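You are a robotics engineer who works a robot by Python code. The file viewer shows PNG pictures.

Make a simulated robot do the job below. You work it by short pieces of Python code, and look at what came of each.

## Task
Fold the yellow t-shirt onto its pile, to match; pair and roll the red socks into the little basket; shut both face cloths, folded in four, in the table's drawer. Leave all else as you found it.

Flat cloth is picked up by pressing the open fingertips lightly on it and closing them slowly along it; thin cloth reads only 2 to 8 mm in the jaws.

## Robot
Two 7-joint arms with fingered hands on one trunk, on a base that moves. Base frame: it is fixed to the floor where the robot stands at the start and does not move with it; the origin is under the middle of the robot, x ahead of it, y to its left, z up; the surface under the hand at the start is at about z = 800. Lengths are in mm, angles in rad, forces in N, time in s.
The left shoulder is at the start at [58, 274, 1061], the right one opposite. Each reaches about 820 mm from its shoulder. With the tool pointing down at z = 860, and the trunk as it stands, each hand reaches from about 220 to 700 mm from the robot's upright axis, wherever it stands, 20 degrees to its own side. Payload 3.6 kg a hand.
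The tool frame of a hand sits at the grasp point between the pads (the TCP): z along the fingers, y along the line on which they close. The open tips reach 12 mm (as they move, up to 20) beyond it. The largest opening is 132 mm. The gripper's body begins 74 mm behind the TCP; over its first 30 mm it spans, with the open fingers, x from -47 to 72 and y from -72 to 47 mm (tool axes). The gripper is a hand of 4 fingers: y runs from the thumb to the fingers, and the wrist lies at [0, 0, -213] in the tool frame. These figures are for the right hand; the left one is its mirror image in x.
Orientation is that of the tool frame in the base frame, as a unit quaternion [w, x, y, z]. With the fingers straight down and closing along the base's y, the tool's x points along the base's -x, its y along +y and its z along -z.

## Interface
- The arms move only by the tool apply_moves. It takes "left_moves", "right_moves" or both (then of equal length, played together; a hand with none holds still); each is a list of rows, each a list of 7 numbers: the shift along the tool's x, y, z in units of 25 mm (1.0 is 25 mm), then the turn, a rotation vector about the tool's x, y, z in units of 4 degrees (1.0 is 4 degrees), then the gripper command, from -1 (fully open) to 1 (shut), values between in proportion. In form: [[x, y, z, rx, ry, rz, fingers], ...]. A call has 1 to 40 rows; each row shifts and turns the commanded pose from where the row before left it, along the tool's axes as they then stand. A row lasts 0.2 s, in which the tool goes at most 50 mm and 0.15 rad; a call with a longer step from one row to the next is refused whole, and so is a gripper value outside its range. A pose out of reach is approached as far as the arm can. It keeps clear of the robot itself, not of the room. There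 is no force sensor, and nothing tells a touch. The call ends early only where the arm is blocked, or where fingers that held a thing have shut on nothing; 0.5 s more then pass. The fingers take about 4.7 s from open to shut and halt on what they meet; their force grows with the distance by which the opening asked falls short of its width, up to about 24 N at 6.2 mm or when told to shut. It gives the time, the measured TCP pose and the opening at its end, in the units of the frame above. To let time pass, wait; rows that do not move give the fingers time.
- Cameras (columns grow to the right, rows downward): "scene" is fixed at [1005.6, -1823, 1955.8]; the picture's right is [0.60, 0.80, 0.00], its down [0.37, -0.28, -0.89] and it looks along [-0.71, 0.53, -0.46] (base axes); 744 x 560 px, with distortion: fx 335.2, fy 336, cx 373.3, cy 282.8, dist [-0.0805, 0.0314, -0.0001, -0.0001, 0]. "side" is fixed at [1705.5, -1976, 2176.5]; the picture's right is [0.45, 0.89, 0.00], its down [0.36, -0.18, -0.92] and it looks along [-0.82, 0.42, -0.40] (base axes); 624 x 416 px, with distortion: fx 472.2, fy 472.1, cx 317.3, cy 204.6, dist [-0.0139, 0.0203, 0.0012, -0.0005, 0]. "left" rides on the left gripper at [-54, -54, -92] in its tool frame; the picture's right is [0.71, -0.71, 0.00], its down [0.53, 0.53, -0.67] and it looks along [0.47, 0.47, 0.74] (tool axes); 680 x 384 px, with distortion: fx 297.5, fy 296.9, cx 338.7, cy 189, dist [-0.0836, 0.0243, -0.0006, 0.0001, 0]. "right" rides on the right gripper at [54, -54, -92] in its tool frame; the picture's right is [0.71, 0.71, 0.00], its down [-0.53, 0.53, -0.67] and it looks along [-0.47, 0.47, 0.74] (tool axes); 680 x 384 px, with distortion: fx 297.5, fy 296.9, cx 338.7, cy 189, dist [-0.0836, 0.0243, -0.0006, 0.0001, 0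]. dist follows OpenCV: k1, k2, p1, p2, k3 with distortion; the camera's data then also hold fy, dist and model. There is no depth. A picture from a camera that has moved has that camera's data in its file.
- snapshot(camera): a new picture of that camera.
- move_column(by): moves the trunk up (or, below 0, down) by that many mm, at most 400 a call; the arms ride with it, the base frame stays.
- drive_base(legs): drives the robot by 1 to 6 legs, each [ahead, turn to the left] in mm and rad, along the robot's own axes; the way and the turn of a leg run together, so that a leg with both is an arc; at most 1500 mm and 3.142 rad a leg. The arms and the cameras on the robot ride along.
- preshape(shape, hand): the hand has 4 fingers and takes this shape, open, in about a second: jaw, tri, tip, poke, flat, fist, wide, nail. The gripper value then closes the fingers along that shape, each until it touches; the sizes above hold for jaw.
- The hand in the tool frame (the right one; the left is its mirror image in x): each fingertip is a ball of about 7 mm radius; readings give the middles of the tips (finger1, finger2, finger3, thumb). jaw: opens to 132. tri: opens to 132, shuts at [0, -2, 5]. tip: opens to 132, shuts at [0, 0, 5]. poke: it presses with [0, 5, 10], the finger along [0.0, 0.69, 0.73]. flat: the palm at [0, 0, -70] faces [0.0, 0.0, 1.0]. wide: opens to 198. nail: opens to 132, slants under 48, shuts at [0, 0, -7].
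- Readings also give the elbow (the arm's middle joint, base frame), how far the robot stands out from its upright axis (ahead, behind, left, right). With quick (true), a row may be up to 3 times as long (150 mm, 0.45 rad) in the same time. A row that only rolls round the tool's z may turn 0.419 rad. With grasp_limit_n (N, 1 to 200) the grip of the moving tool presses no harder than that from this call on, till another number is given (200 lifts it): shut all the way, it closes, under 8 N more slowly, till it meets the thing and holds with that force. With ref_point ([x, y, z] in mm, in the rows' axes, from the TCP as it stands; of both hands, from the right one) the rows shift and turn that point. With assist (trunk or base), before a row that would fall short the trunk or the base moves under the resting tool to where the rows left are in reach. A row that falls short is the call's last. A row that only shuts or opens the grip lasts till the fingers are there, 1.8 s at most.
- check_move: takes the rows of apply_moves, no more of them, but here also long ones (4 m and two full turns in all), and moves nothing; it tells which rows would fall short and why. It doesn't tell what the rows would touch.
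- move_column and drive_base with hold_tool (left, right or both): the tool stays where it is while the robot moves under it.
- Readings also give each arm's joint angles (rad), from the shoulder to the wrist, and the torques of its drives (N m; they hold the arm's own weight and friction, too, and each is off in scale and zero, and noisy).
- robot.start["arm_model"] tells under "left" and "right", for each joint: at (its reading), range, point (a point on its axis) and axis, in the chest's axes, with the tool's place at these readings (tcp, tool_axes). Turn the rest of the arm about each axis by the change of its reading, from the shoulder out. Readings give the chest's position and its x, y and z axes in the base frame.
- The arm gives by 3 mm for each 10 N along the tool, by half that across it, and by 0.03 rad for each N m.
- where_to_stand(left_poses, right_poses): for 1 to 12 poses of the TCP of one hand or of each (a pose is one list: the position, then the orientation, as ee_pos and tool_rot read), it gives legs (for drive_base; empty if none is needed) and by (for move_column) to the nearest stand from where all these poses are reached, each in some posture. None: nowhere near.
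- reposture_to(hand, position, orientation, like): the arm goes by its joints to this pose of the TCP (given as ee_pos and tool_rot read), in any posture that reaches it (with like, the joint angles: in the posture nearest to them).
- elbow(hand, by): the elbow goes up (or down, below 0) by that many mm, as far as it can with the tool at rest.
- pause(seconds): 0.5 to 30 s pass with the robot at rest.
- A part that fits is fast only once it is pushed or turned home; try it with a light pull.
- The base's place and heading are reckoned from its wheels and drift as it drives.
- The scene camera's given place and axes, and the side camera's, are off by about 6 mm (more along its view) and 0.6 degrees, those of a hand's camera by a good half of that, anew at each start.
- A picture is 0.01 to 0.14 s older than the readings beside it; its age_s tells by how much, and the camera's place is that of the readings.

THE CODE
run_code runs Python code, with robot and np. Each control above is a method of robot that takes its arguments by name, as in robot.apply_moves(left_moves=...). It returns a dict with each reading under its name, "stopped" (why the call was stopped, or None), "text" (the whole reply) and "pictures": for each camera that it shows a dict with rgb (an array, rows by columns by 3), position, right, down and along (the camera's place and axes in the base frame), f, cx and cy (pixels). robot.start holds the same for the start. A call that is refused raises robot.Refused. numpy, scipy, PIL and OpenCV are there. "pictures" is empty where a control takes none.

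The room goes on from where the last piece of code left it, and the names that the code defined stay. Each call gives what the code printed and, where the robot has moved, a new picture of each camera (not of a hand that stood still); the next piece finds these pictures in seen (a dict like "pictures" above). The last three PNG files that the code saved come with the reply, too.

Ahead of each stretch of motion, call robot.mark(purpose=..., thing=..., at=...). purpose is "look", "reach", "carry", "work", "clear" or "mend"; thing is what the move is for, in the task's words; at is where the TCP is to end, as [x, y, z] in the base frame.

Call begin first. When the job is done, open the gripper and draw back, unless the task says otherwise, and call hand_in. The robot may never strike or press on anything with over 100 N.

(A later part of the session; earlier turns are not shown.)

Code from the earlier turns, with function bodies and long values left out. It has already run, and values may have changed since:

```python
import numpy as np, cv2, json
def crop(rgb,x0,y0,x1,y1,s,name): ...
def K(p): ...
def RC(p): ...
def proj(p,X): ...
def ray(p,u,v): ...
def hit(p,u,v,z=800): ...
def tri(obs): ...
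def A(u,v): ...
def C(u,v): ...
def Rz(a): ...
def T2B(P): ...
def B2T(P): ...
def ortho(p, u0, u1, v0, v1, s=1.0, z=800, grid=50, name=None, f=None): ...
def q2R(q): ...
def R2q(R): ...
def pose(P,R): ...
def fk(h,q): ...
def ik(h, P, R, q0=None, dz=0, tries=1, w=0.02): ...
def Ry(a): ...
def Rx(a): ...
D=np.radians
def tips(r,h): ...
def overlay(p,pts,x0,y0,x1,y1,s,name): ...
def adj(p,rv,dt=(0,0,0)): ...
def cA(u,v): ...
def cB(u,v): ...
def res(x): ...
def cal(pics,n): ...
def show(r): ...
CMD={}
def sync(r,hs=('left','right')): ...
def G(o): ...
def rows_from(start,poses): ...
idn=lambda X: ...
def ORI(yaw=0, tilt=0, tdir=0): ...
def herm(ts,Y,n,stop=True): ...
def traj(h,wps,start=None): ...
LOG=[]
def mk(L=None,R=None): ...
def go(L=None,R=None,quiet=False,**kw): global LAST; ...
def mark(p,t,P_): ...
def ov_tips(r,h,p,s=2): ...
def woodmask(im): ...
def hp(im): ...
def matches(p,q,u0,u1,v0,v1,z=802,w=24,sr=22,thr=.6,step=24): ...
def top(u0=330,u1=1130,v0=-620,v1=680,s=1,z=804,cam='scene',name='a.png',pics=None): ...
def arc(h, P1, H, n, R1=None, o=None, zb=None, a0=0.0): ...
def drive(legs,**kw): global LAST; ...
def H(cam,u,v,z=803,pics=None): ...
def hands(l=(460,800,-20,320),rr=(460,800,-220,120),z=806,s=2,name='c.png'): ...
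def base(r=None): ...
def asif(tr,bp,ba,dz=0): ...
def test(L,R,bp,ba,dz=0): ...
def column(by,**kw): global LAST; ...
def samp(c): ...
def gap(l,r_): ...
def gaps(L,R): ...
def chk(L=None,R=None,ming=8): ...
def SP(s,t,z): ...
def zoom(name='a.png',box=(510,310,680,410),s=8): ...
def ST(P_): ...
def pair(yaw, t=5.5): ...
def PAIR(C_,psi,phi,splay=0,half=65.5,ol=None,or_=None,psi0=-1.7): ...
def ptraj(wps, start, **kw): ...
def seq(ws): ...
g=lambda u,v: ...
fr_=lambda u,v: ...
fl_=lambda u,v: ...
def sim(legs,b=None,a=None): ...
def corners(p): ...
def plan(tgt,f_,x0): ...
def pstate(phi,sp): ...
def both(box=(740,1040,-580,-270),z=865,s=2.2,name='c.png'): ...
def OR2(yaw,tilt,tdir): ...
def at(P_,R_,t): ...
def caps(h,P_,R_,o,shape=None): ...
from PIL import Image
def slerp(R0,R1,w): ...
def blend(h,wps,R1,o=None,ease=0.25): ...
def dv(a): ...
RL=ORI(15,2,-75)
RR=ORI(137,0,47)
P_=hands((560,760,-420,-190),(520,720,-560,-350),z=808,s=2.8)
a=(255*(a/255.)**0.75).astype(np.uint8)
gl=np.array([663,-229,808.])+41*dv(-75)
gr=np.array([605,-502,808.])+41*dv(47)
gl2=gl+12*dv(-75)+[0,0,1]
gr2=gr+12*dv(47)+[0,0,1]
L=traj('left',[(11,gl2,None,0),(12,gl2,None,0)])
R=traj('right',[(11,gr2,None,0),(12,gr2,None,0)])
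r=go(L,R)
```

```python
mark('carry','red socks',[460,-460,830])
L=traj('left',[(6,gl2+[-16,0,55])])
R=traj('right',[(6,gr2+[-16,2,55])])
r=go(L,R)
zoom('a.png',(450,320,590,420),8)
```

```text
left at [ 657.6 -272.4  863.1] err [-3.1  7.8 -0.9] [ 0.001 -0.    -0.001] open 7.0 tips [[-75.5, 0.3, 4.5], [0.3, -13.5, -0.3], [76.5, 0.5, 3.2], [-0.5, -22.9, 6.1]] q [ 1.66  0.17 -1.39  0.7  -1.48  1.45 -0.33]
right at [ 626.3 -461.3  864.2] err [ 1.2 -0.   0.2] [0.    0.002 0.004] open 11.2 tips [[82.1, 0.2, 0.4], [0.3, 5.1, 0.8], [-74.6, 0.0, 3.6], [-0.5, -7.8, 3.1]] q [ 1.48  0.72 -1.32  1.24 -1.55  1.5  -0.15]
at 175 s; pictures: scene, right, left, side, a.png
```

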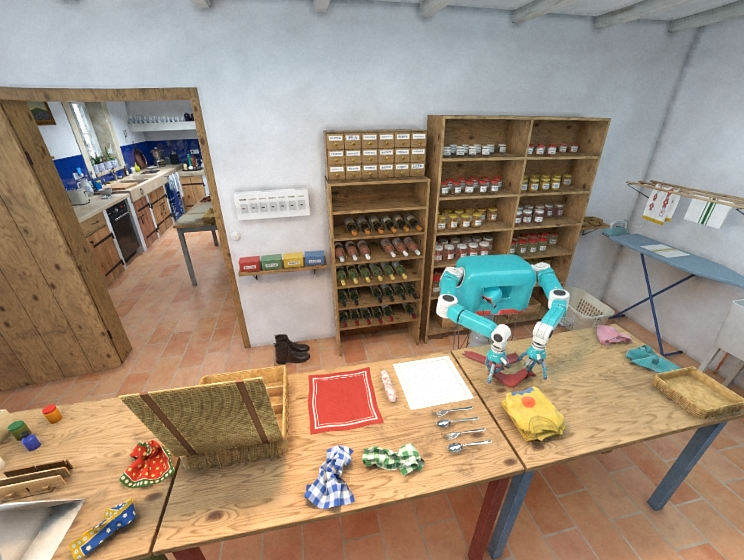

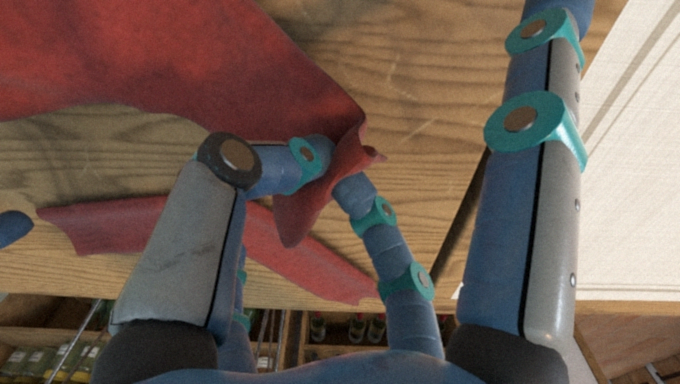

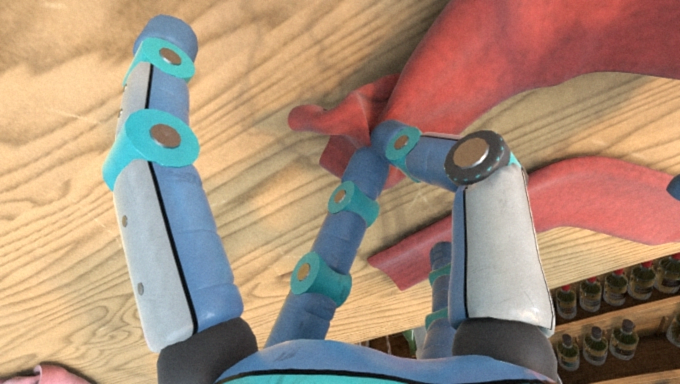

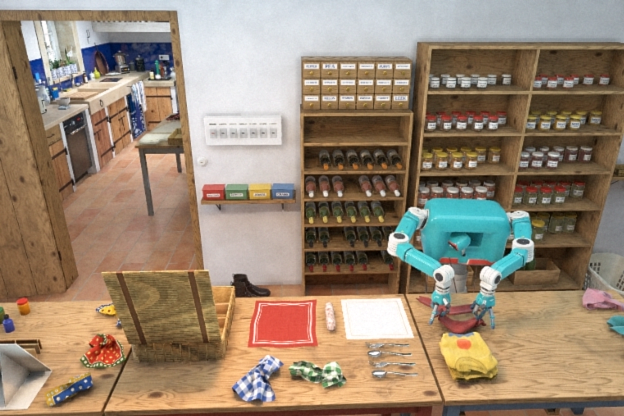

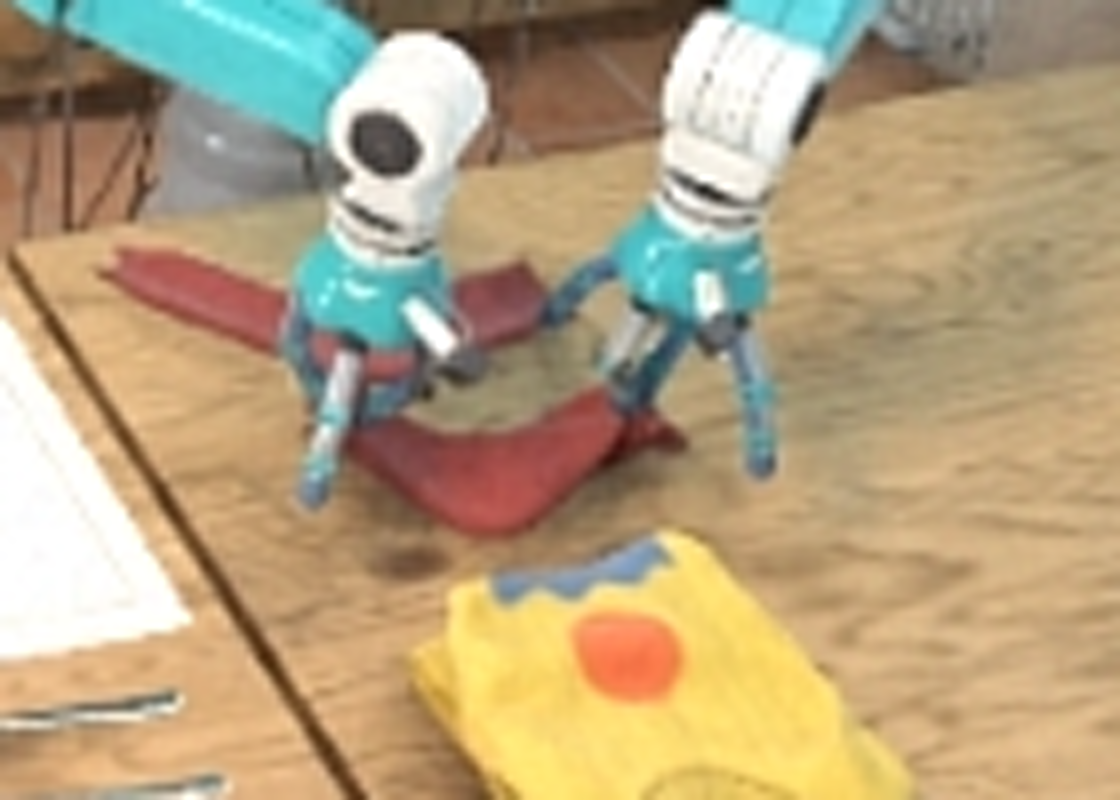

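```python
CMD['left'][0]=CMD['left'][0]+np.array([-3.1,7.8,-0.7])
A=np.array([657.6,-272.4,858]);B=np.array([626.3,-461.3,859]);e=(B-A)/np.linalg.norm(B-A)
for z in (802,810,820,830,840):
    p=np.array(H('scene',511.3,386.9,z));p=np.r_[p[:2],z];d=p-A;d-=e*(d@e);print(z,p.round(0),d.round(0),np.linalg.norm(d).round(0))
crop(seen['side']['rgb'],410,290,520,360,9,'b.png')
P_=hands((400,700,-420,-190),(380,680,-560,-330),z=806,s=2.4)
```

```text
802 [ 693. -386.  802.] [ 53.  -9. -57.] 78.0
810 [ 700. -392.  810.] [ 60. -10. -49.] 78.0
820 [ 708. -400.  820.] [ 70. -12. -39.] 81.0
830 [ 716. -407.  830.] [ 79. -13. -29.] 85.0
840 [ 725. -415.  840.] [ 88. -15. -19.] 92.0
at 175 s; pictures: b.png, c.png
```

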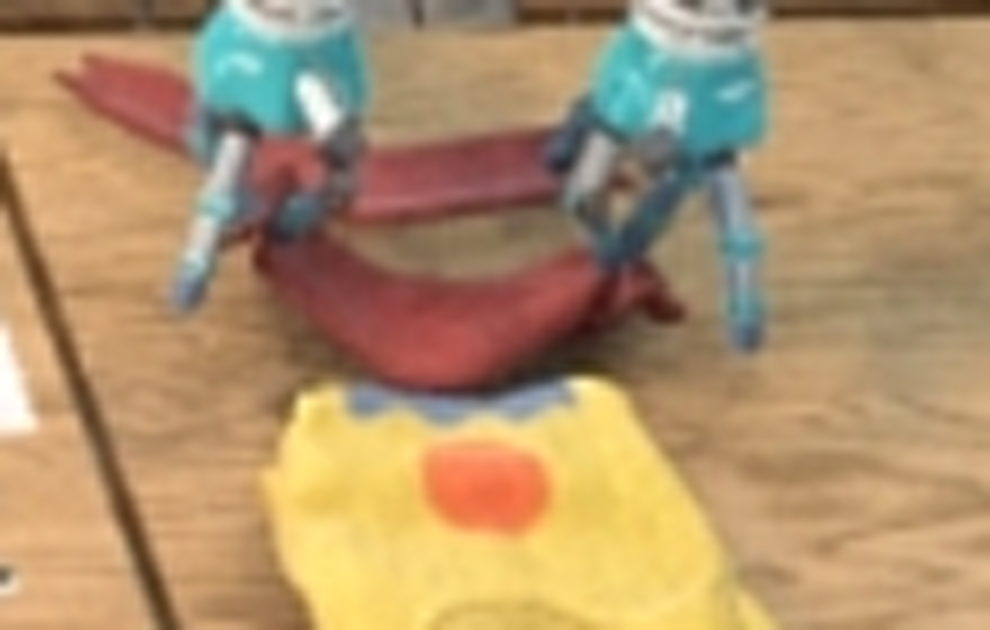

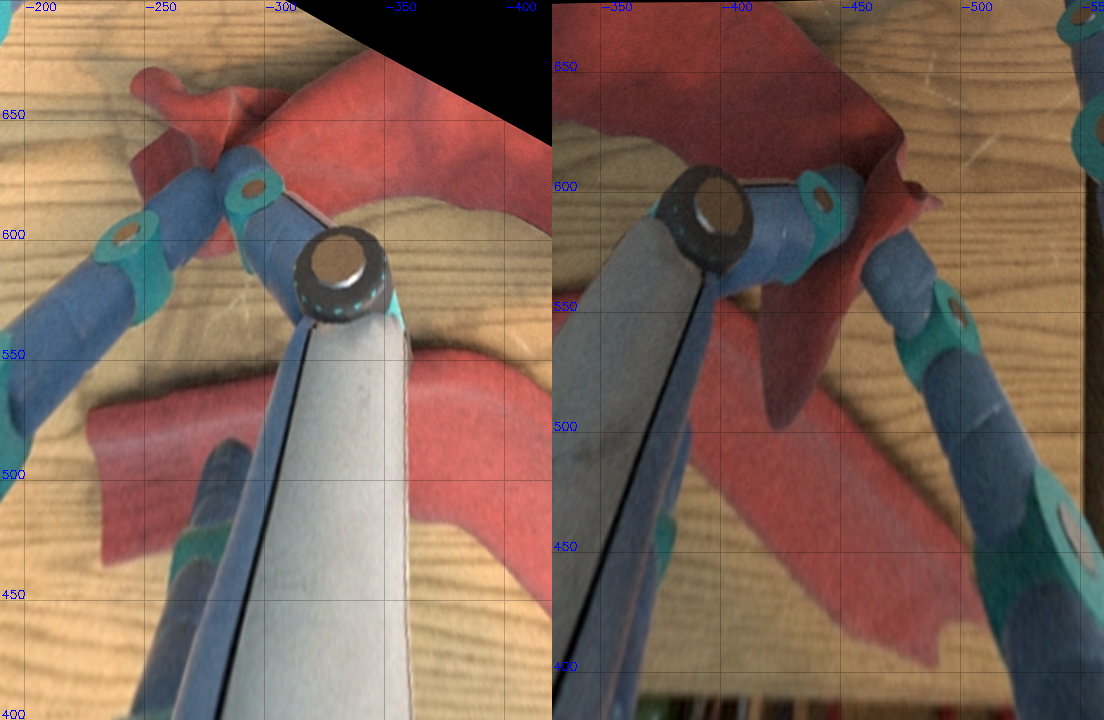

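```python
tl=np.array([510.5,-276.2,0]);tr=np.array([461.8,-462.2,0]);nn=np.array([.968,-.25,0])
RL2=Rz(D(-5.2))@RL;RR2=Rz(D(-5.2))@RR
mark('carry','red socks',tr+[0,0,826])
def path(t,h,R_): return traj(h,[(4,CMD[h][0]+[-30,0,34]),(11,t+nn*52+[0,0,894],R_),(15,t+nn*30+[0,0,872]),(18,t+nn*12+[0,0,850]),(22,t+nn*1+[0,0,826])])
L=path(tl,'left',RL2);R=path(tr,'right',RR2)
if chk(L,R):
    r=go(L,R)
    P_=hands((400,620,-420,-190),(380,600,-560,-330),z=808,s=2.6)
    top(380,700,-560,-180,2.4,808,name='a.png')
```

```text
gaps 81.0
left_moves 22 max step 15.2 max rot 0.019
right_moves 22 max step 15.2 max rot 0.019
every row is in reach
left at [ 511.7 -276.7  826.6] err [ 0.2 -0.2  0.6] [ 0.002 -0.006 -0.   ] open 7.0 tips [[-75.5, 0.3, 4.5], [0.3, -13.5, -0.3], [76.5, 0.5, 3.2], [-0.5, -22.9, 6.1]] q [ 1.59  0.35 -1.45  1.5  -1.59  1.35  0.2 ]
right at [ 463.7 -462.7  825.8] err [ 0.9 -0.3 -0.2] [0.006 0.001 0.004] open 11.2 tips [[83.3, 0.2, 1.0], [0.3, 5.1, 0.8], [-74.6, 0.0, 3.6], [-0.5, -7.8, 3.1]] q [ 1.33  1.05 -1.35  2.03 -1.66  1.39  0.39]
at 180 s; pictures: scene, right, left, side, c.png, a.png
```

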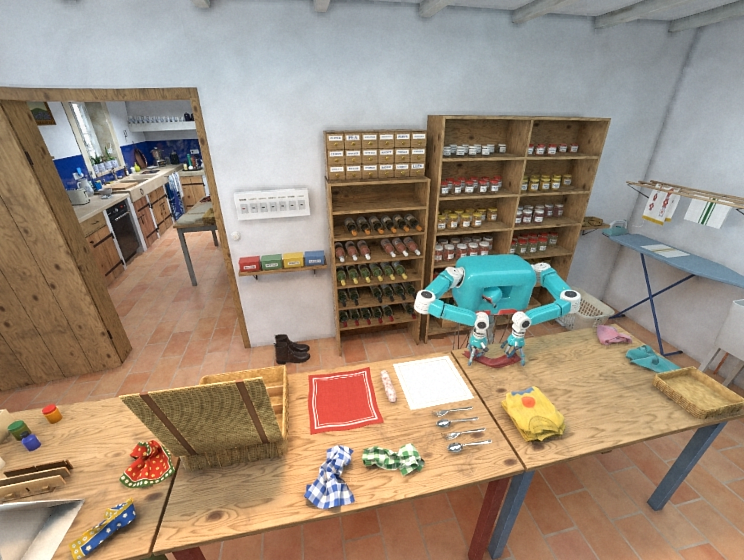

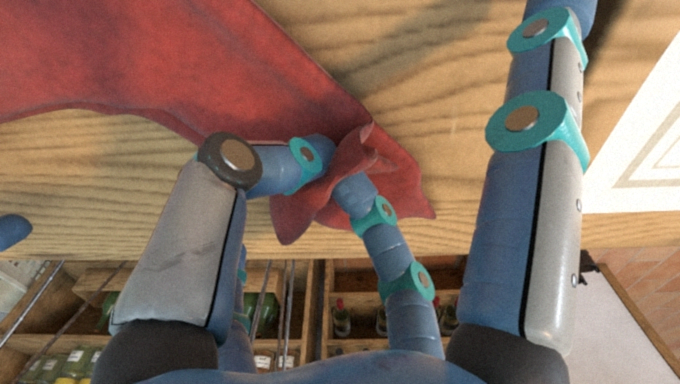

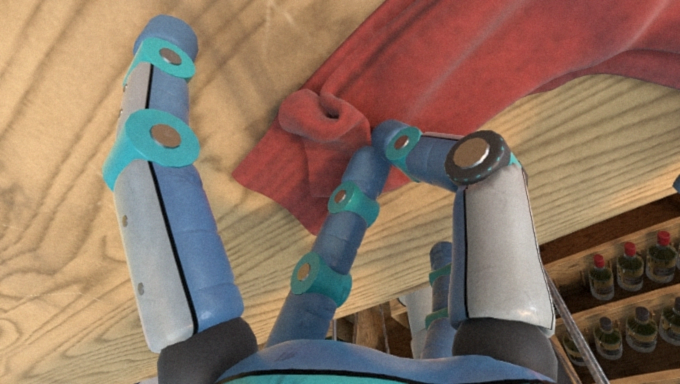

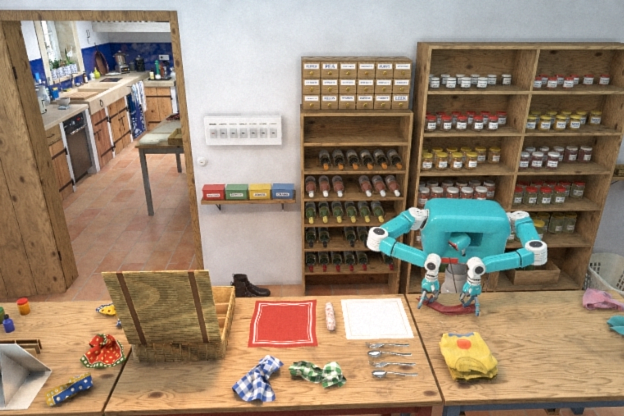

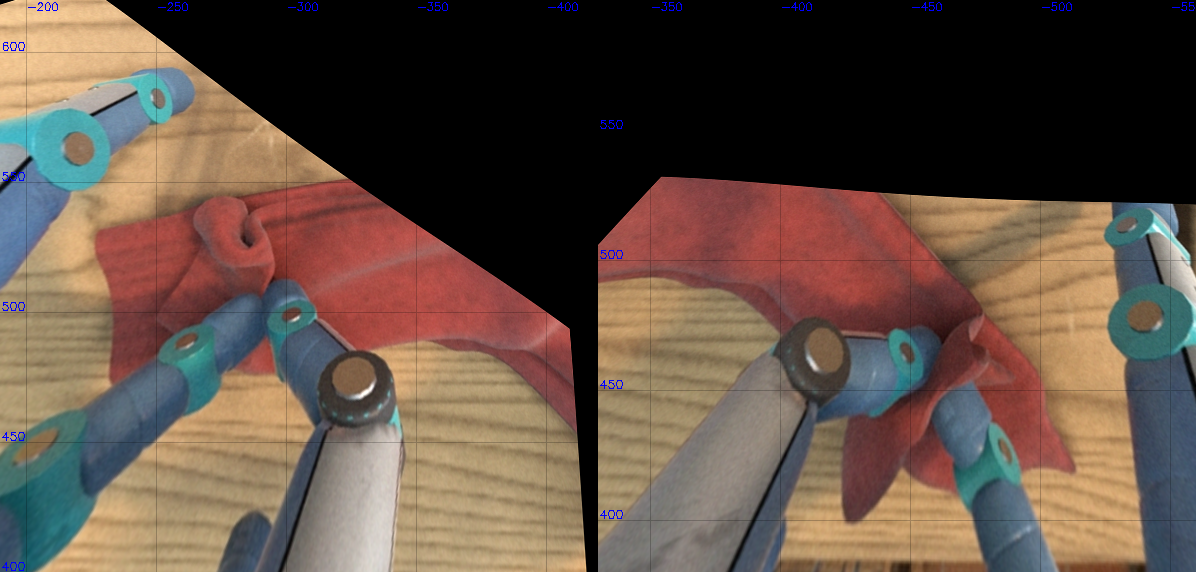

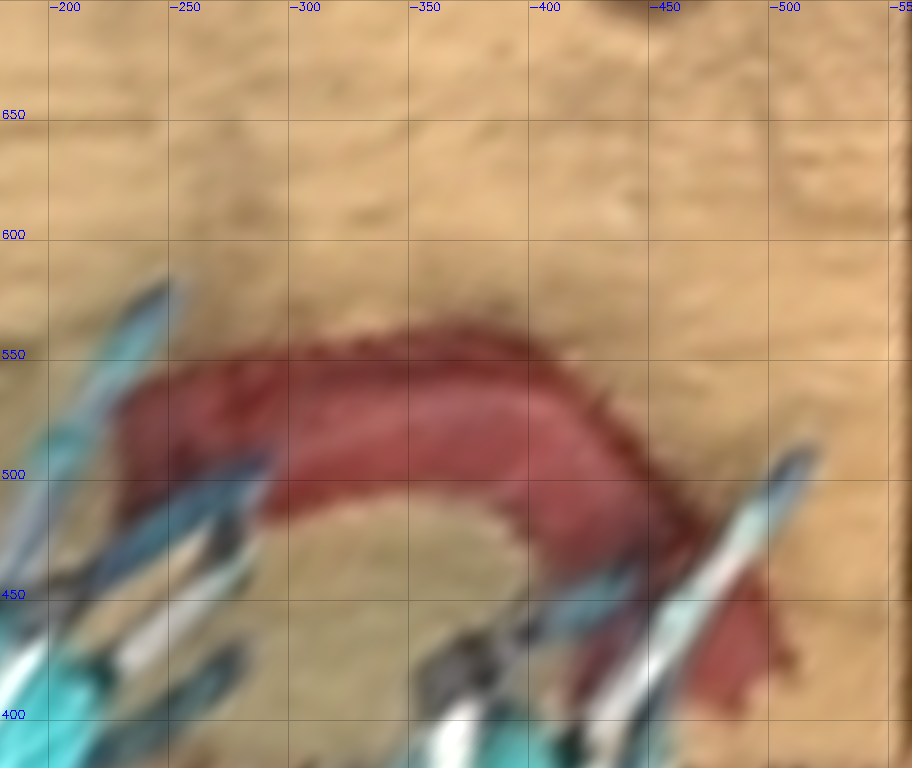

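```python
mark('clear','red socks',[454,-472,865])
pl=np.array([511.5,-276.5,816]);pr=np.array([463.5,-462.5,816.])
L=traj('left',[(3,pl,None,0),(12,pl-8*dv(-80),None,48),(16,pl-10*dv(-80)+[0,0,45],None,52)])
R=traj('right',[(3,pr,None,0),(12,pr-14*dv(42),None,48),(16,pr-16*dv(42)+[0,0,45],None,52)])
if chk(L,R):
    r=go(L,R)
    P_=hands((400,620,-420,-190),(380,600,-560,-330),z=808,s=2.6)
    top(380,700,-560,-180,2.4,808,name='a.png')
```

```text
gaps 82.0
left_moves 16 max step 15.5 max rot 0.0
right_moves 16 max step 15.5 max rot 0.0
every row is in reach
left at [ 510.  -266.4  861.1] err [0.2 0.3 0.1] [ 0.002  0.002 -0.   ] open 51.0 tips [[-92.3, 0.1, -6.1], [0.4, 31.3, 5.0], [90.7, 0.3, -4.8], [0.6, -31.9, 5.2]] q [ 1.63  0.4  -1.41  1.55 -1.54  1.4   0.21]
right at [ 452.2 -473.4  860.9] err [ 0.6 -0.2 -0.1] [0.004 0.001 0.002] open 51.8 tips [[94.7, -0.5, -6.9], [0.6, 32.5, 4.4], [-94.9, -0.2, -7.8], [0.4, -31.9, 4.6]] q [ 1.38  1.13 -1.32  2.1  -1.58  1.42  0.39]
at 183 s; pictures: scene, right, left, side, c.png, a.png
```

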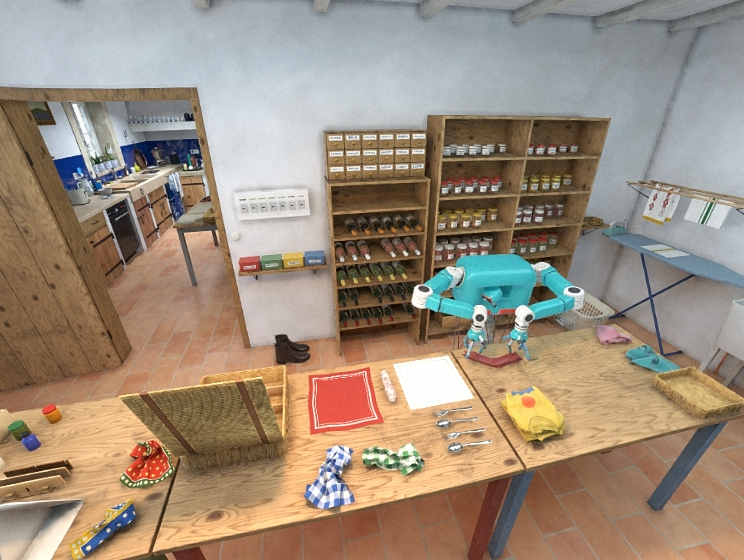

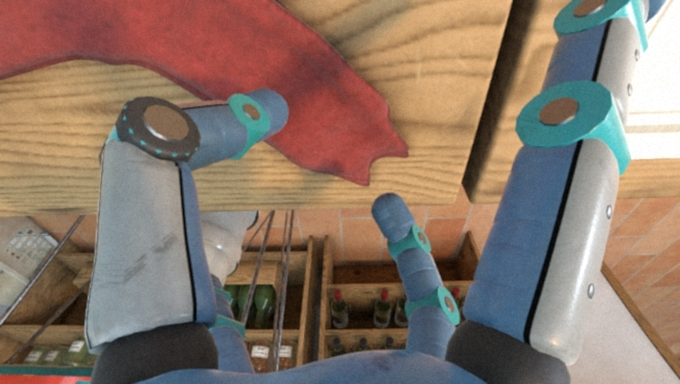

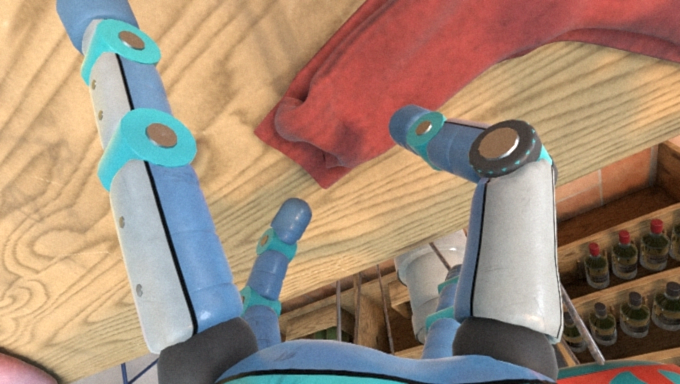

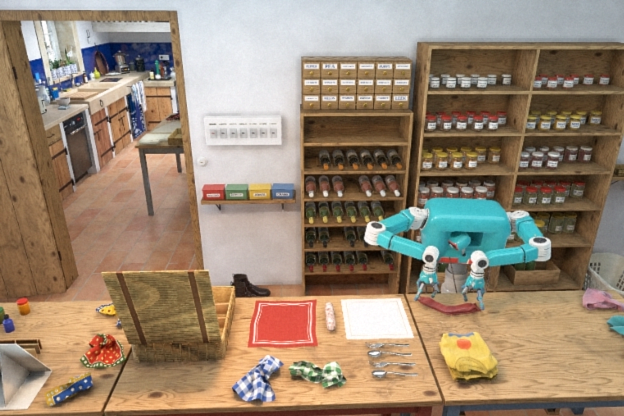

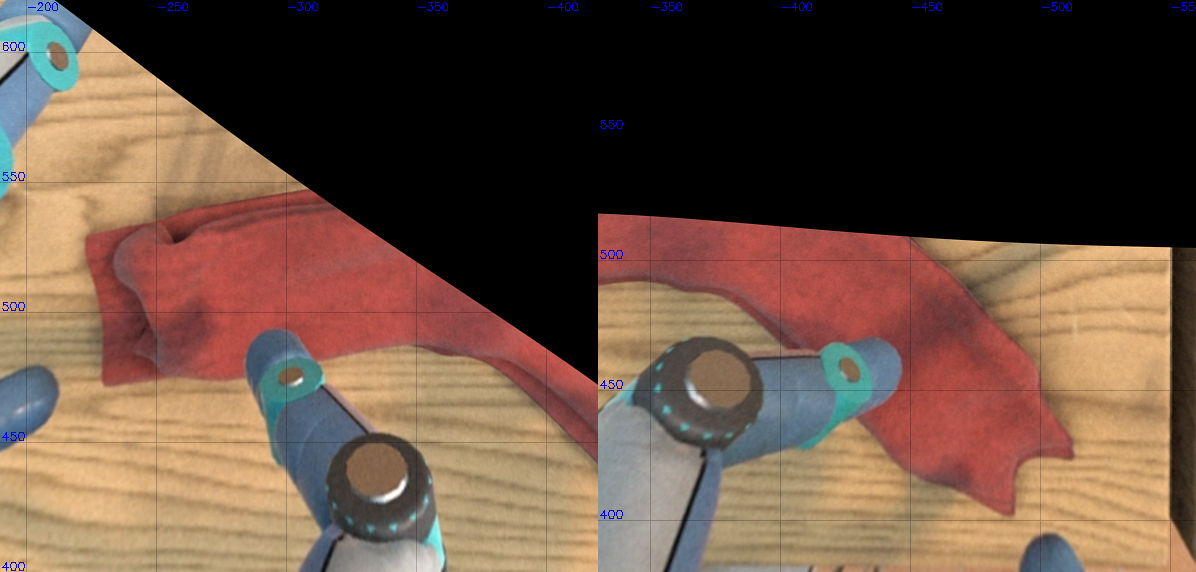

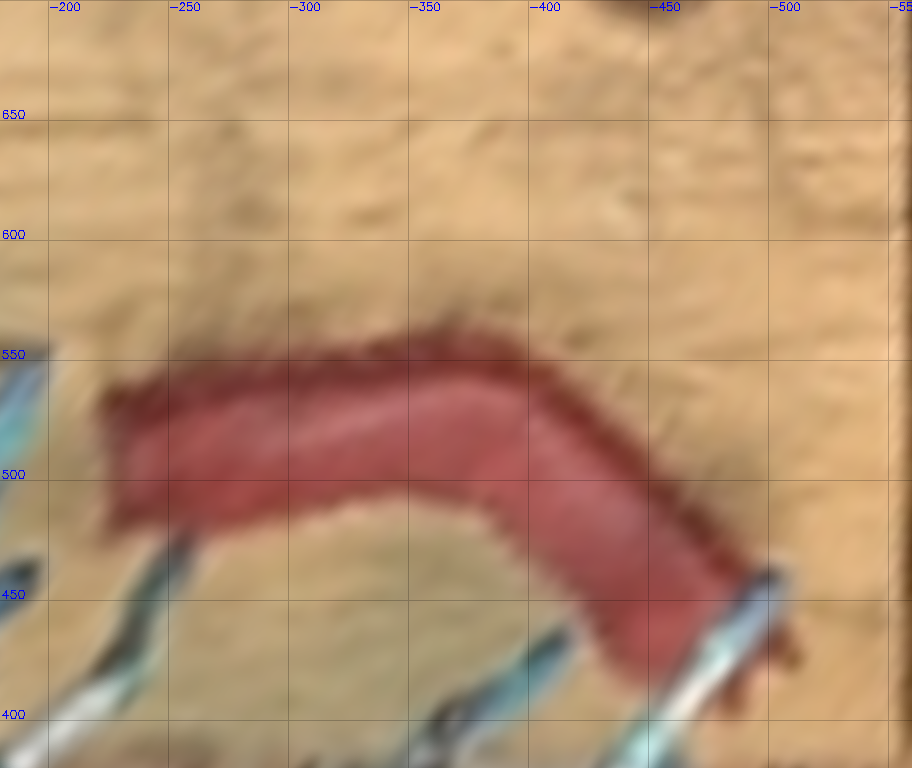

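```python
N0=np.array([422,-492,0.]);d=dv(45)
g=N0+12.5*d+[0,0,810]
Rg=ORI(135,4,45)
mark('reach','red socks',g)
R=traj('right',[(5,g+[0,0,16],Rg,34),(8,g,Rg,34)])
L=traj('left',[(8,[530,-130,905],ORI(10),52)])
if chk(L,R):
    r=go(L,R)
    mark('work','red socks',g+13*d)
    R=traj('right',[(8,g+13*d+[0,0,1],ORI(135,10,45),0),(9,None,None,0)])
    r=go(None,R)
```

```text
gaps 112.0
left_moves 8 max step 26.6 max rot 0.006
right_moves 8 max step 11.2 max rot 0.026
every row is in reach
left at [ 529.3 -129.8  905.2] err [-0.7  0.2  0.2] [-0.003  0.003 -0.004] open 51.8 tips [[-89.6, 0.1, -4.8], [0.5, 32.4, 5.1], [92.4, -0.1, -6.2], [0.6, -31.9, 5.2]] q [ 1.6   0.83 -1.36  1.86 -1.46  1.47  0.1 ]
right at [ 431.9 -483.   812.2] err [1.1 0.2 2.2] [ 0.002 -0.003  0.001] open 34.4 tips [[96.9, -0.3, -10.2], [-0.3, 22.3, 3.9], [-93.3, 0.0, -5.6], [0.4, -23.2, 5.6]] q [ 1.24  1.19 -1.36  2.19 -1.75  1.28  0.36]
right at [ 440.5 -474.3  811.7] err [ 0.5 -0.3  0.7] [0.    0.    0.001] open 11.5 tips [[75.6, 0.2, 4.0], [0.8, 5.7, 0.3], [-77.8, 0.3, 3.3], [0.6, -8.6, 3.1]] q [ 1.21  1.21 -1.34  2.21 -1.81  1.19  0.36]
at 188 s; pictures: scene, right, left, side
```

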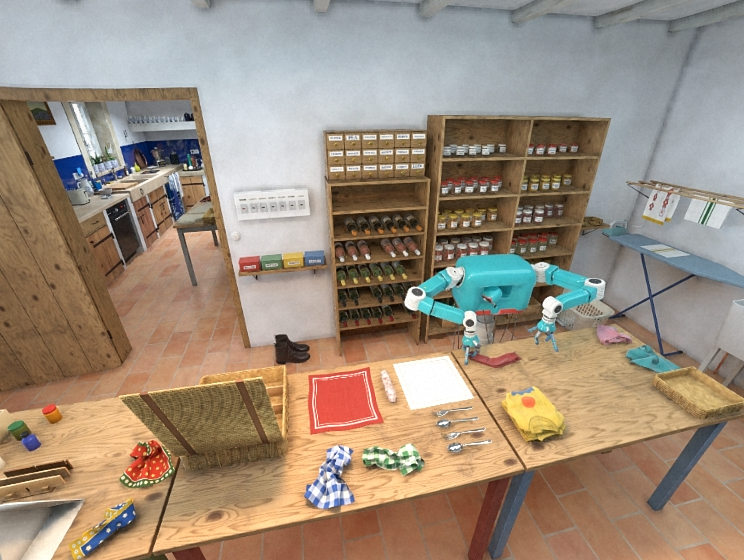

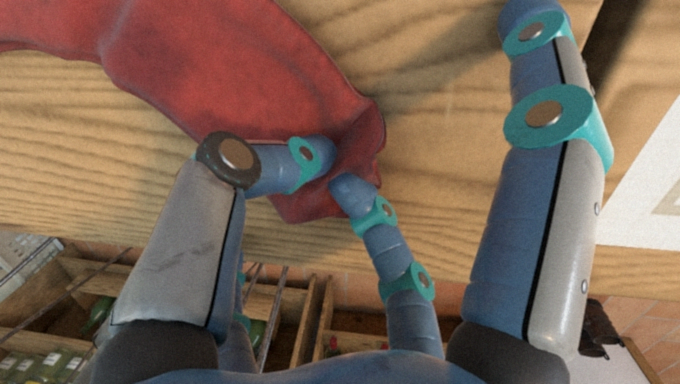

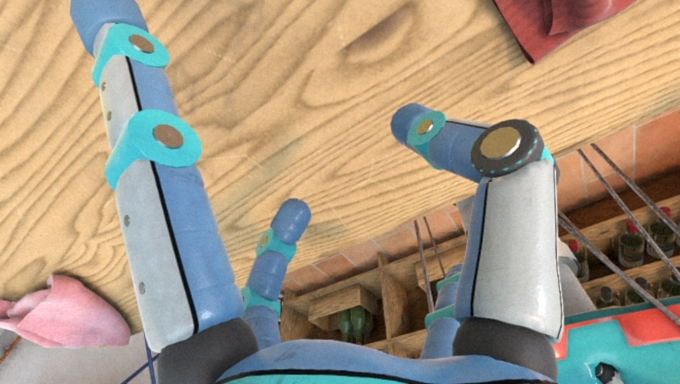

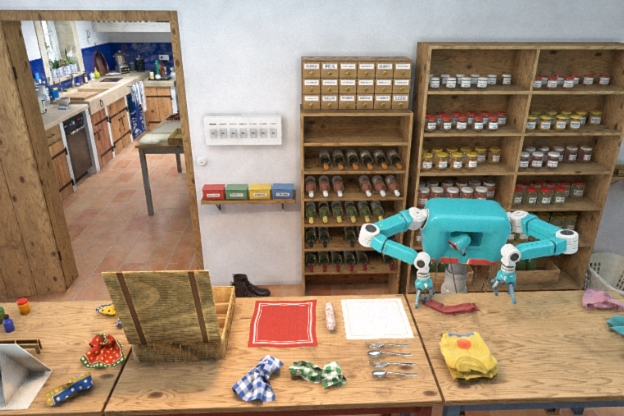

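```python
crop(seen['right']['rgb'],60,0,460,260,3,'b.png')
G0=CMD['right'][0].copy()
mark('work','red socks',G0+80*d+[0,0,20])
R=traj('right',[(6,G0+24*d+[0,0,36],ORI(135,20,225),0)])
if chk(None,R):
    r=go(None,R)
    zoom('a.png',(450,325,540,385),12)
```

```text
gaps 180.0
right_moves 6 max step 10.4 max rot 0.127
every row is in reach
right at [ 457.8 -457.8  847.2] err [ 0.8 -0.8  0.2] [-0.     0.004  0.002] open 11.5 tips [[75.6, 0.2, 4.0], [0.6, 6.3, 2.1], [-74.9, -0.6, 4.2], [1.0, -8.2, 2.8]] q [ 1.46  0.84 -1.42  1.82 -1.48  1.71  0.34]
at 189 s; pictures: scene, right, side, b.png, a.png
```

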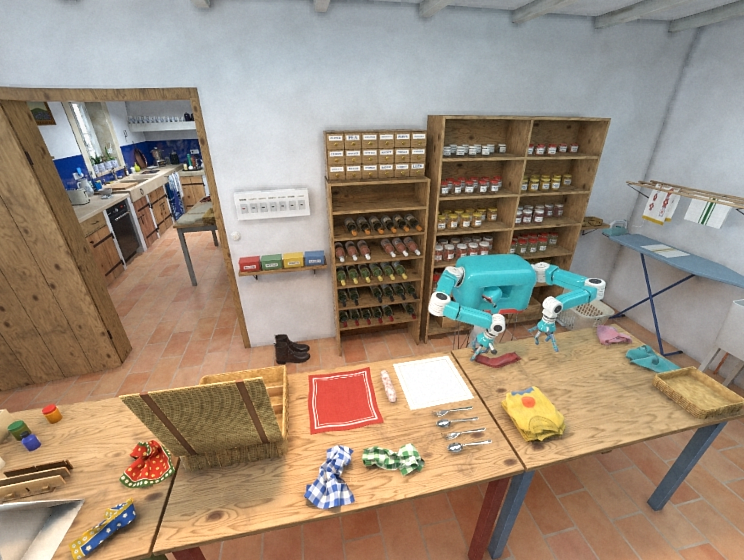

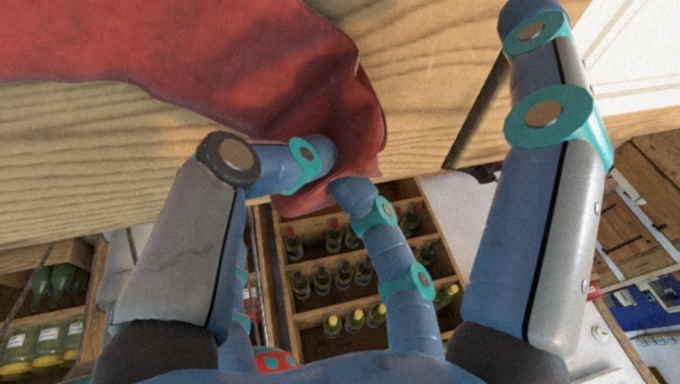

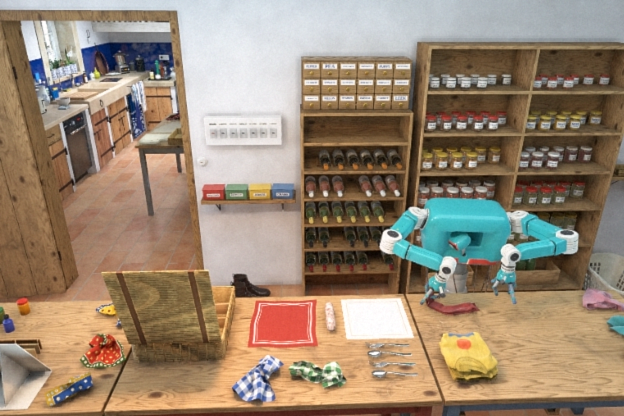

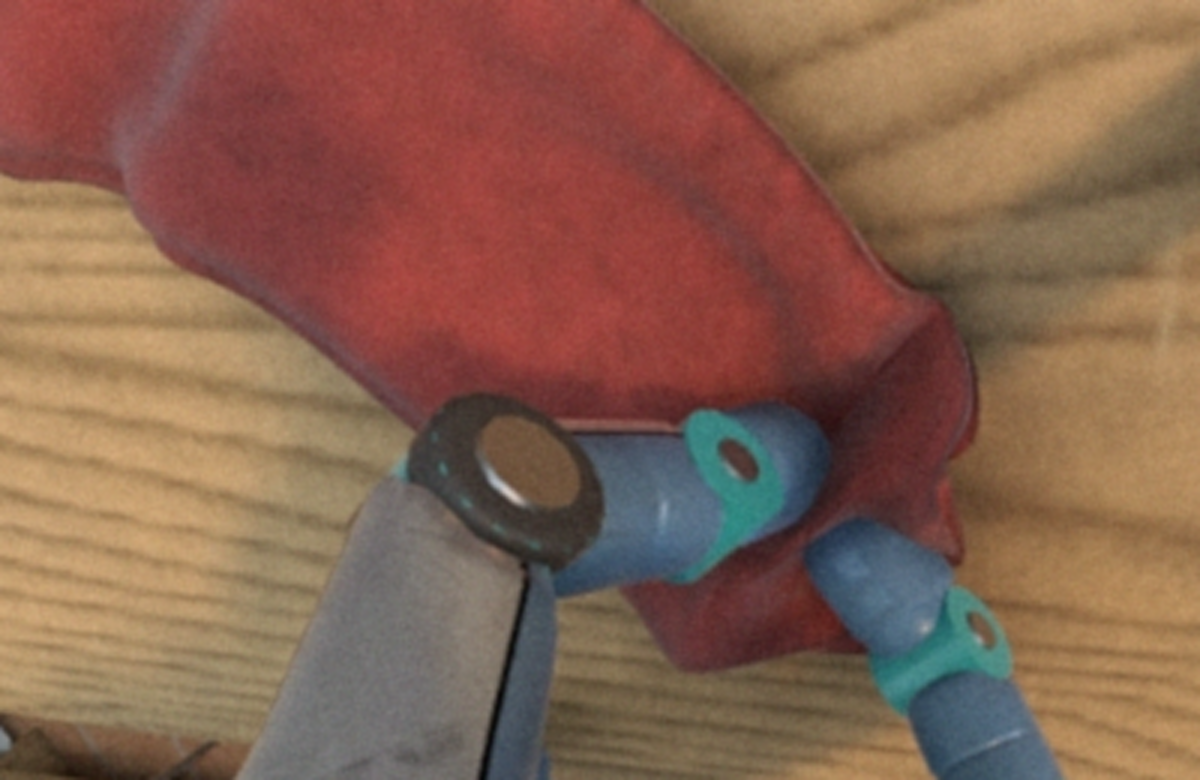

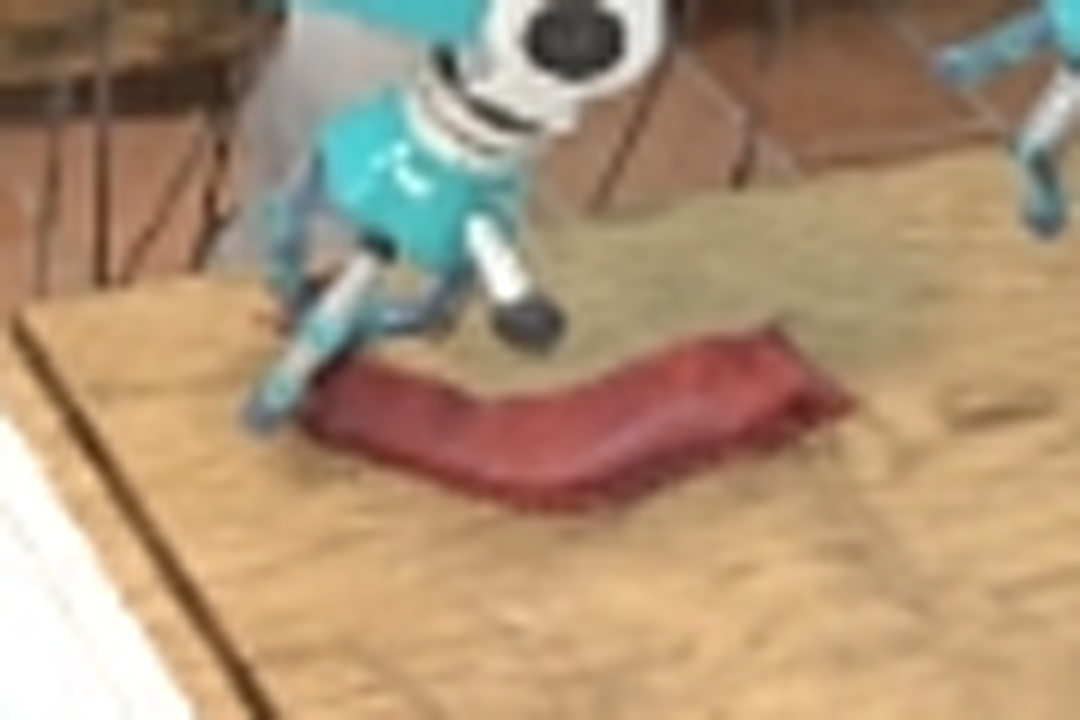

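```python
mark('work','red socks',N0+80*d+[0,0,824])
R=traj('right',[(3,N0+68*d+[0,0,843],ORI(135,30,225),0),(7,N0+82*d+[0,0,824],ORI(135,35,225),0)])
if chk(None,R):
    r=go(None,R)
    zoom('a.png',(450,325,540,385),12)
```

```text
gaps 105.0
right_moves 7 max step 8.0 max rot 0.077
every row is in reach
right at [ 480.4 -434.3  823.5] err [ 0.4 -0.2 -0.5] [ 0.     0.002 -0.002] open 11.5 tips [[75.6, 0.2, 4.0], [0.6, 6.3, 2.1], [-74.9, -0.6, 4.2], [1.0, -8.2, 2.8]] q [ 1.6   0.55 -1.69  1.43 -1.31  1.76  0.23]
at 191 s; pictures: scene, right, side, a.png
```

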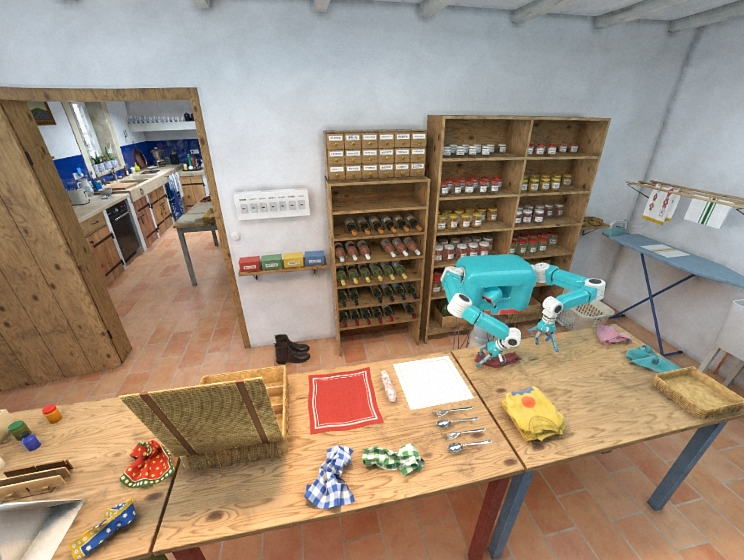

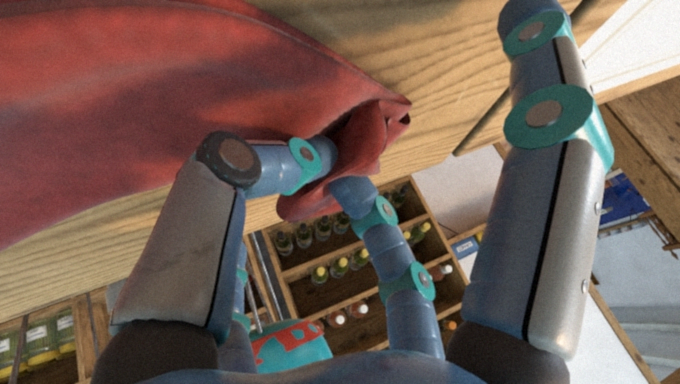

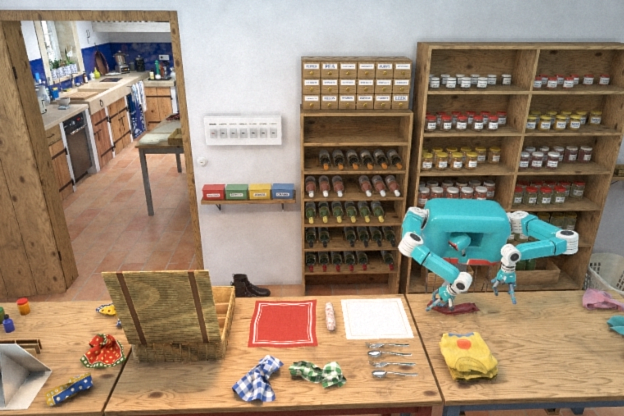

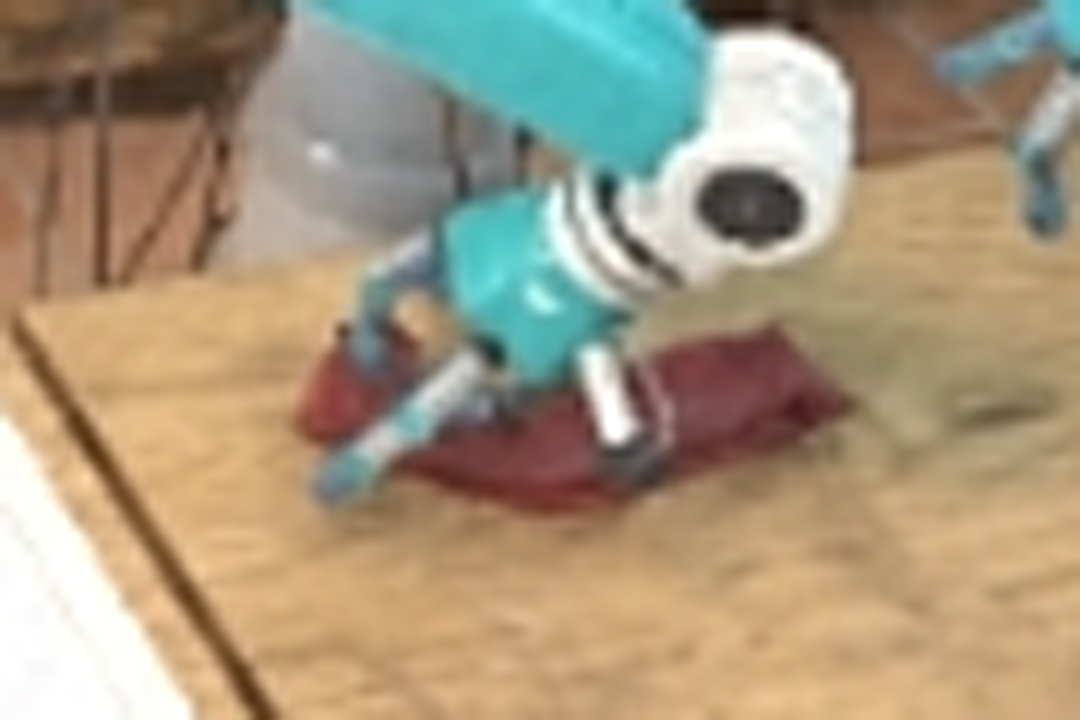

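```python
def FT(O,ang,F,T,lat=0):
    # finger tip (behind) and thumb tip (ahead) as (s,z) in the upright plane through O along ang
    dd=dv(ang);ds=T[0]-F[0];dz=T[1]-F[1];tl=np.degrees(np.arctan2(dz,ds))
    R_=ORI(ang+90,tl,ang);mid=np.array([O[0],O[1],0.])+dd*(F[0]+T[0])/2+dv(ang+90)*lat+[0,0,(F[1]+T[1])/2]
    return mid-5*R_[:,2],R_,max(0,np.hypot(ds,dz)-14)
w=[(5,*FT(N0,45,(80,823),(118,817))),(10,*FT(N0,45,(112,819),(150,826))),(12,*FT(N0,45,(114,836),(152,844))),(17,*FT(N0,45,(50,852),(104,862)))]
for x in w:print(x[0],x[1].round(0),round(x[3]))
mark('work','red socks',w[-1][1])
R=traj('right',w)
if chk(None,R):
    r=go(None,R)
    zoom('a.png',(450,325,540,385),12)
    p=robot.snapshot(camera='right')['pictures']['right'];ortho(p,400,600,-530,-310,4,z=815,name='c.png')
```

```text
5 [ 493. -421.  825.] 24
10 [ 514. -400.  827.] 25
12 [ 515. -399.  845.] 25
17 [ 476. -438.  862.] 41
gaps 110.0
right_moves 17 max step 17.0 max rot 0.118
every row is in reach
right at [ 477.1 -438.1  861.5] err [ 1.3  0.1 -0.4] [ 0.003 -0.003 -0.001] open 41.7 tips [[96.2, -0.7, -8.7], [-0.6, 27.6, 5.0], [-96.5, -0.1, -9.2], [0.1, -26.6, 4.6]] q [ 1.5   1.13 -1.47  2.11 -1.63  1.16  0.39]
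at 195 s; pictures: scene, right, side, a.png, c.png
```

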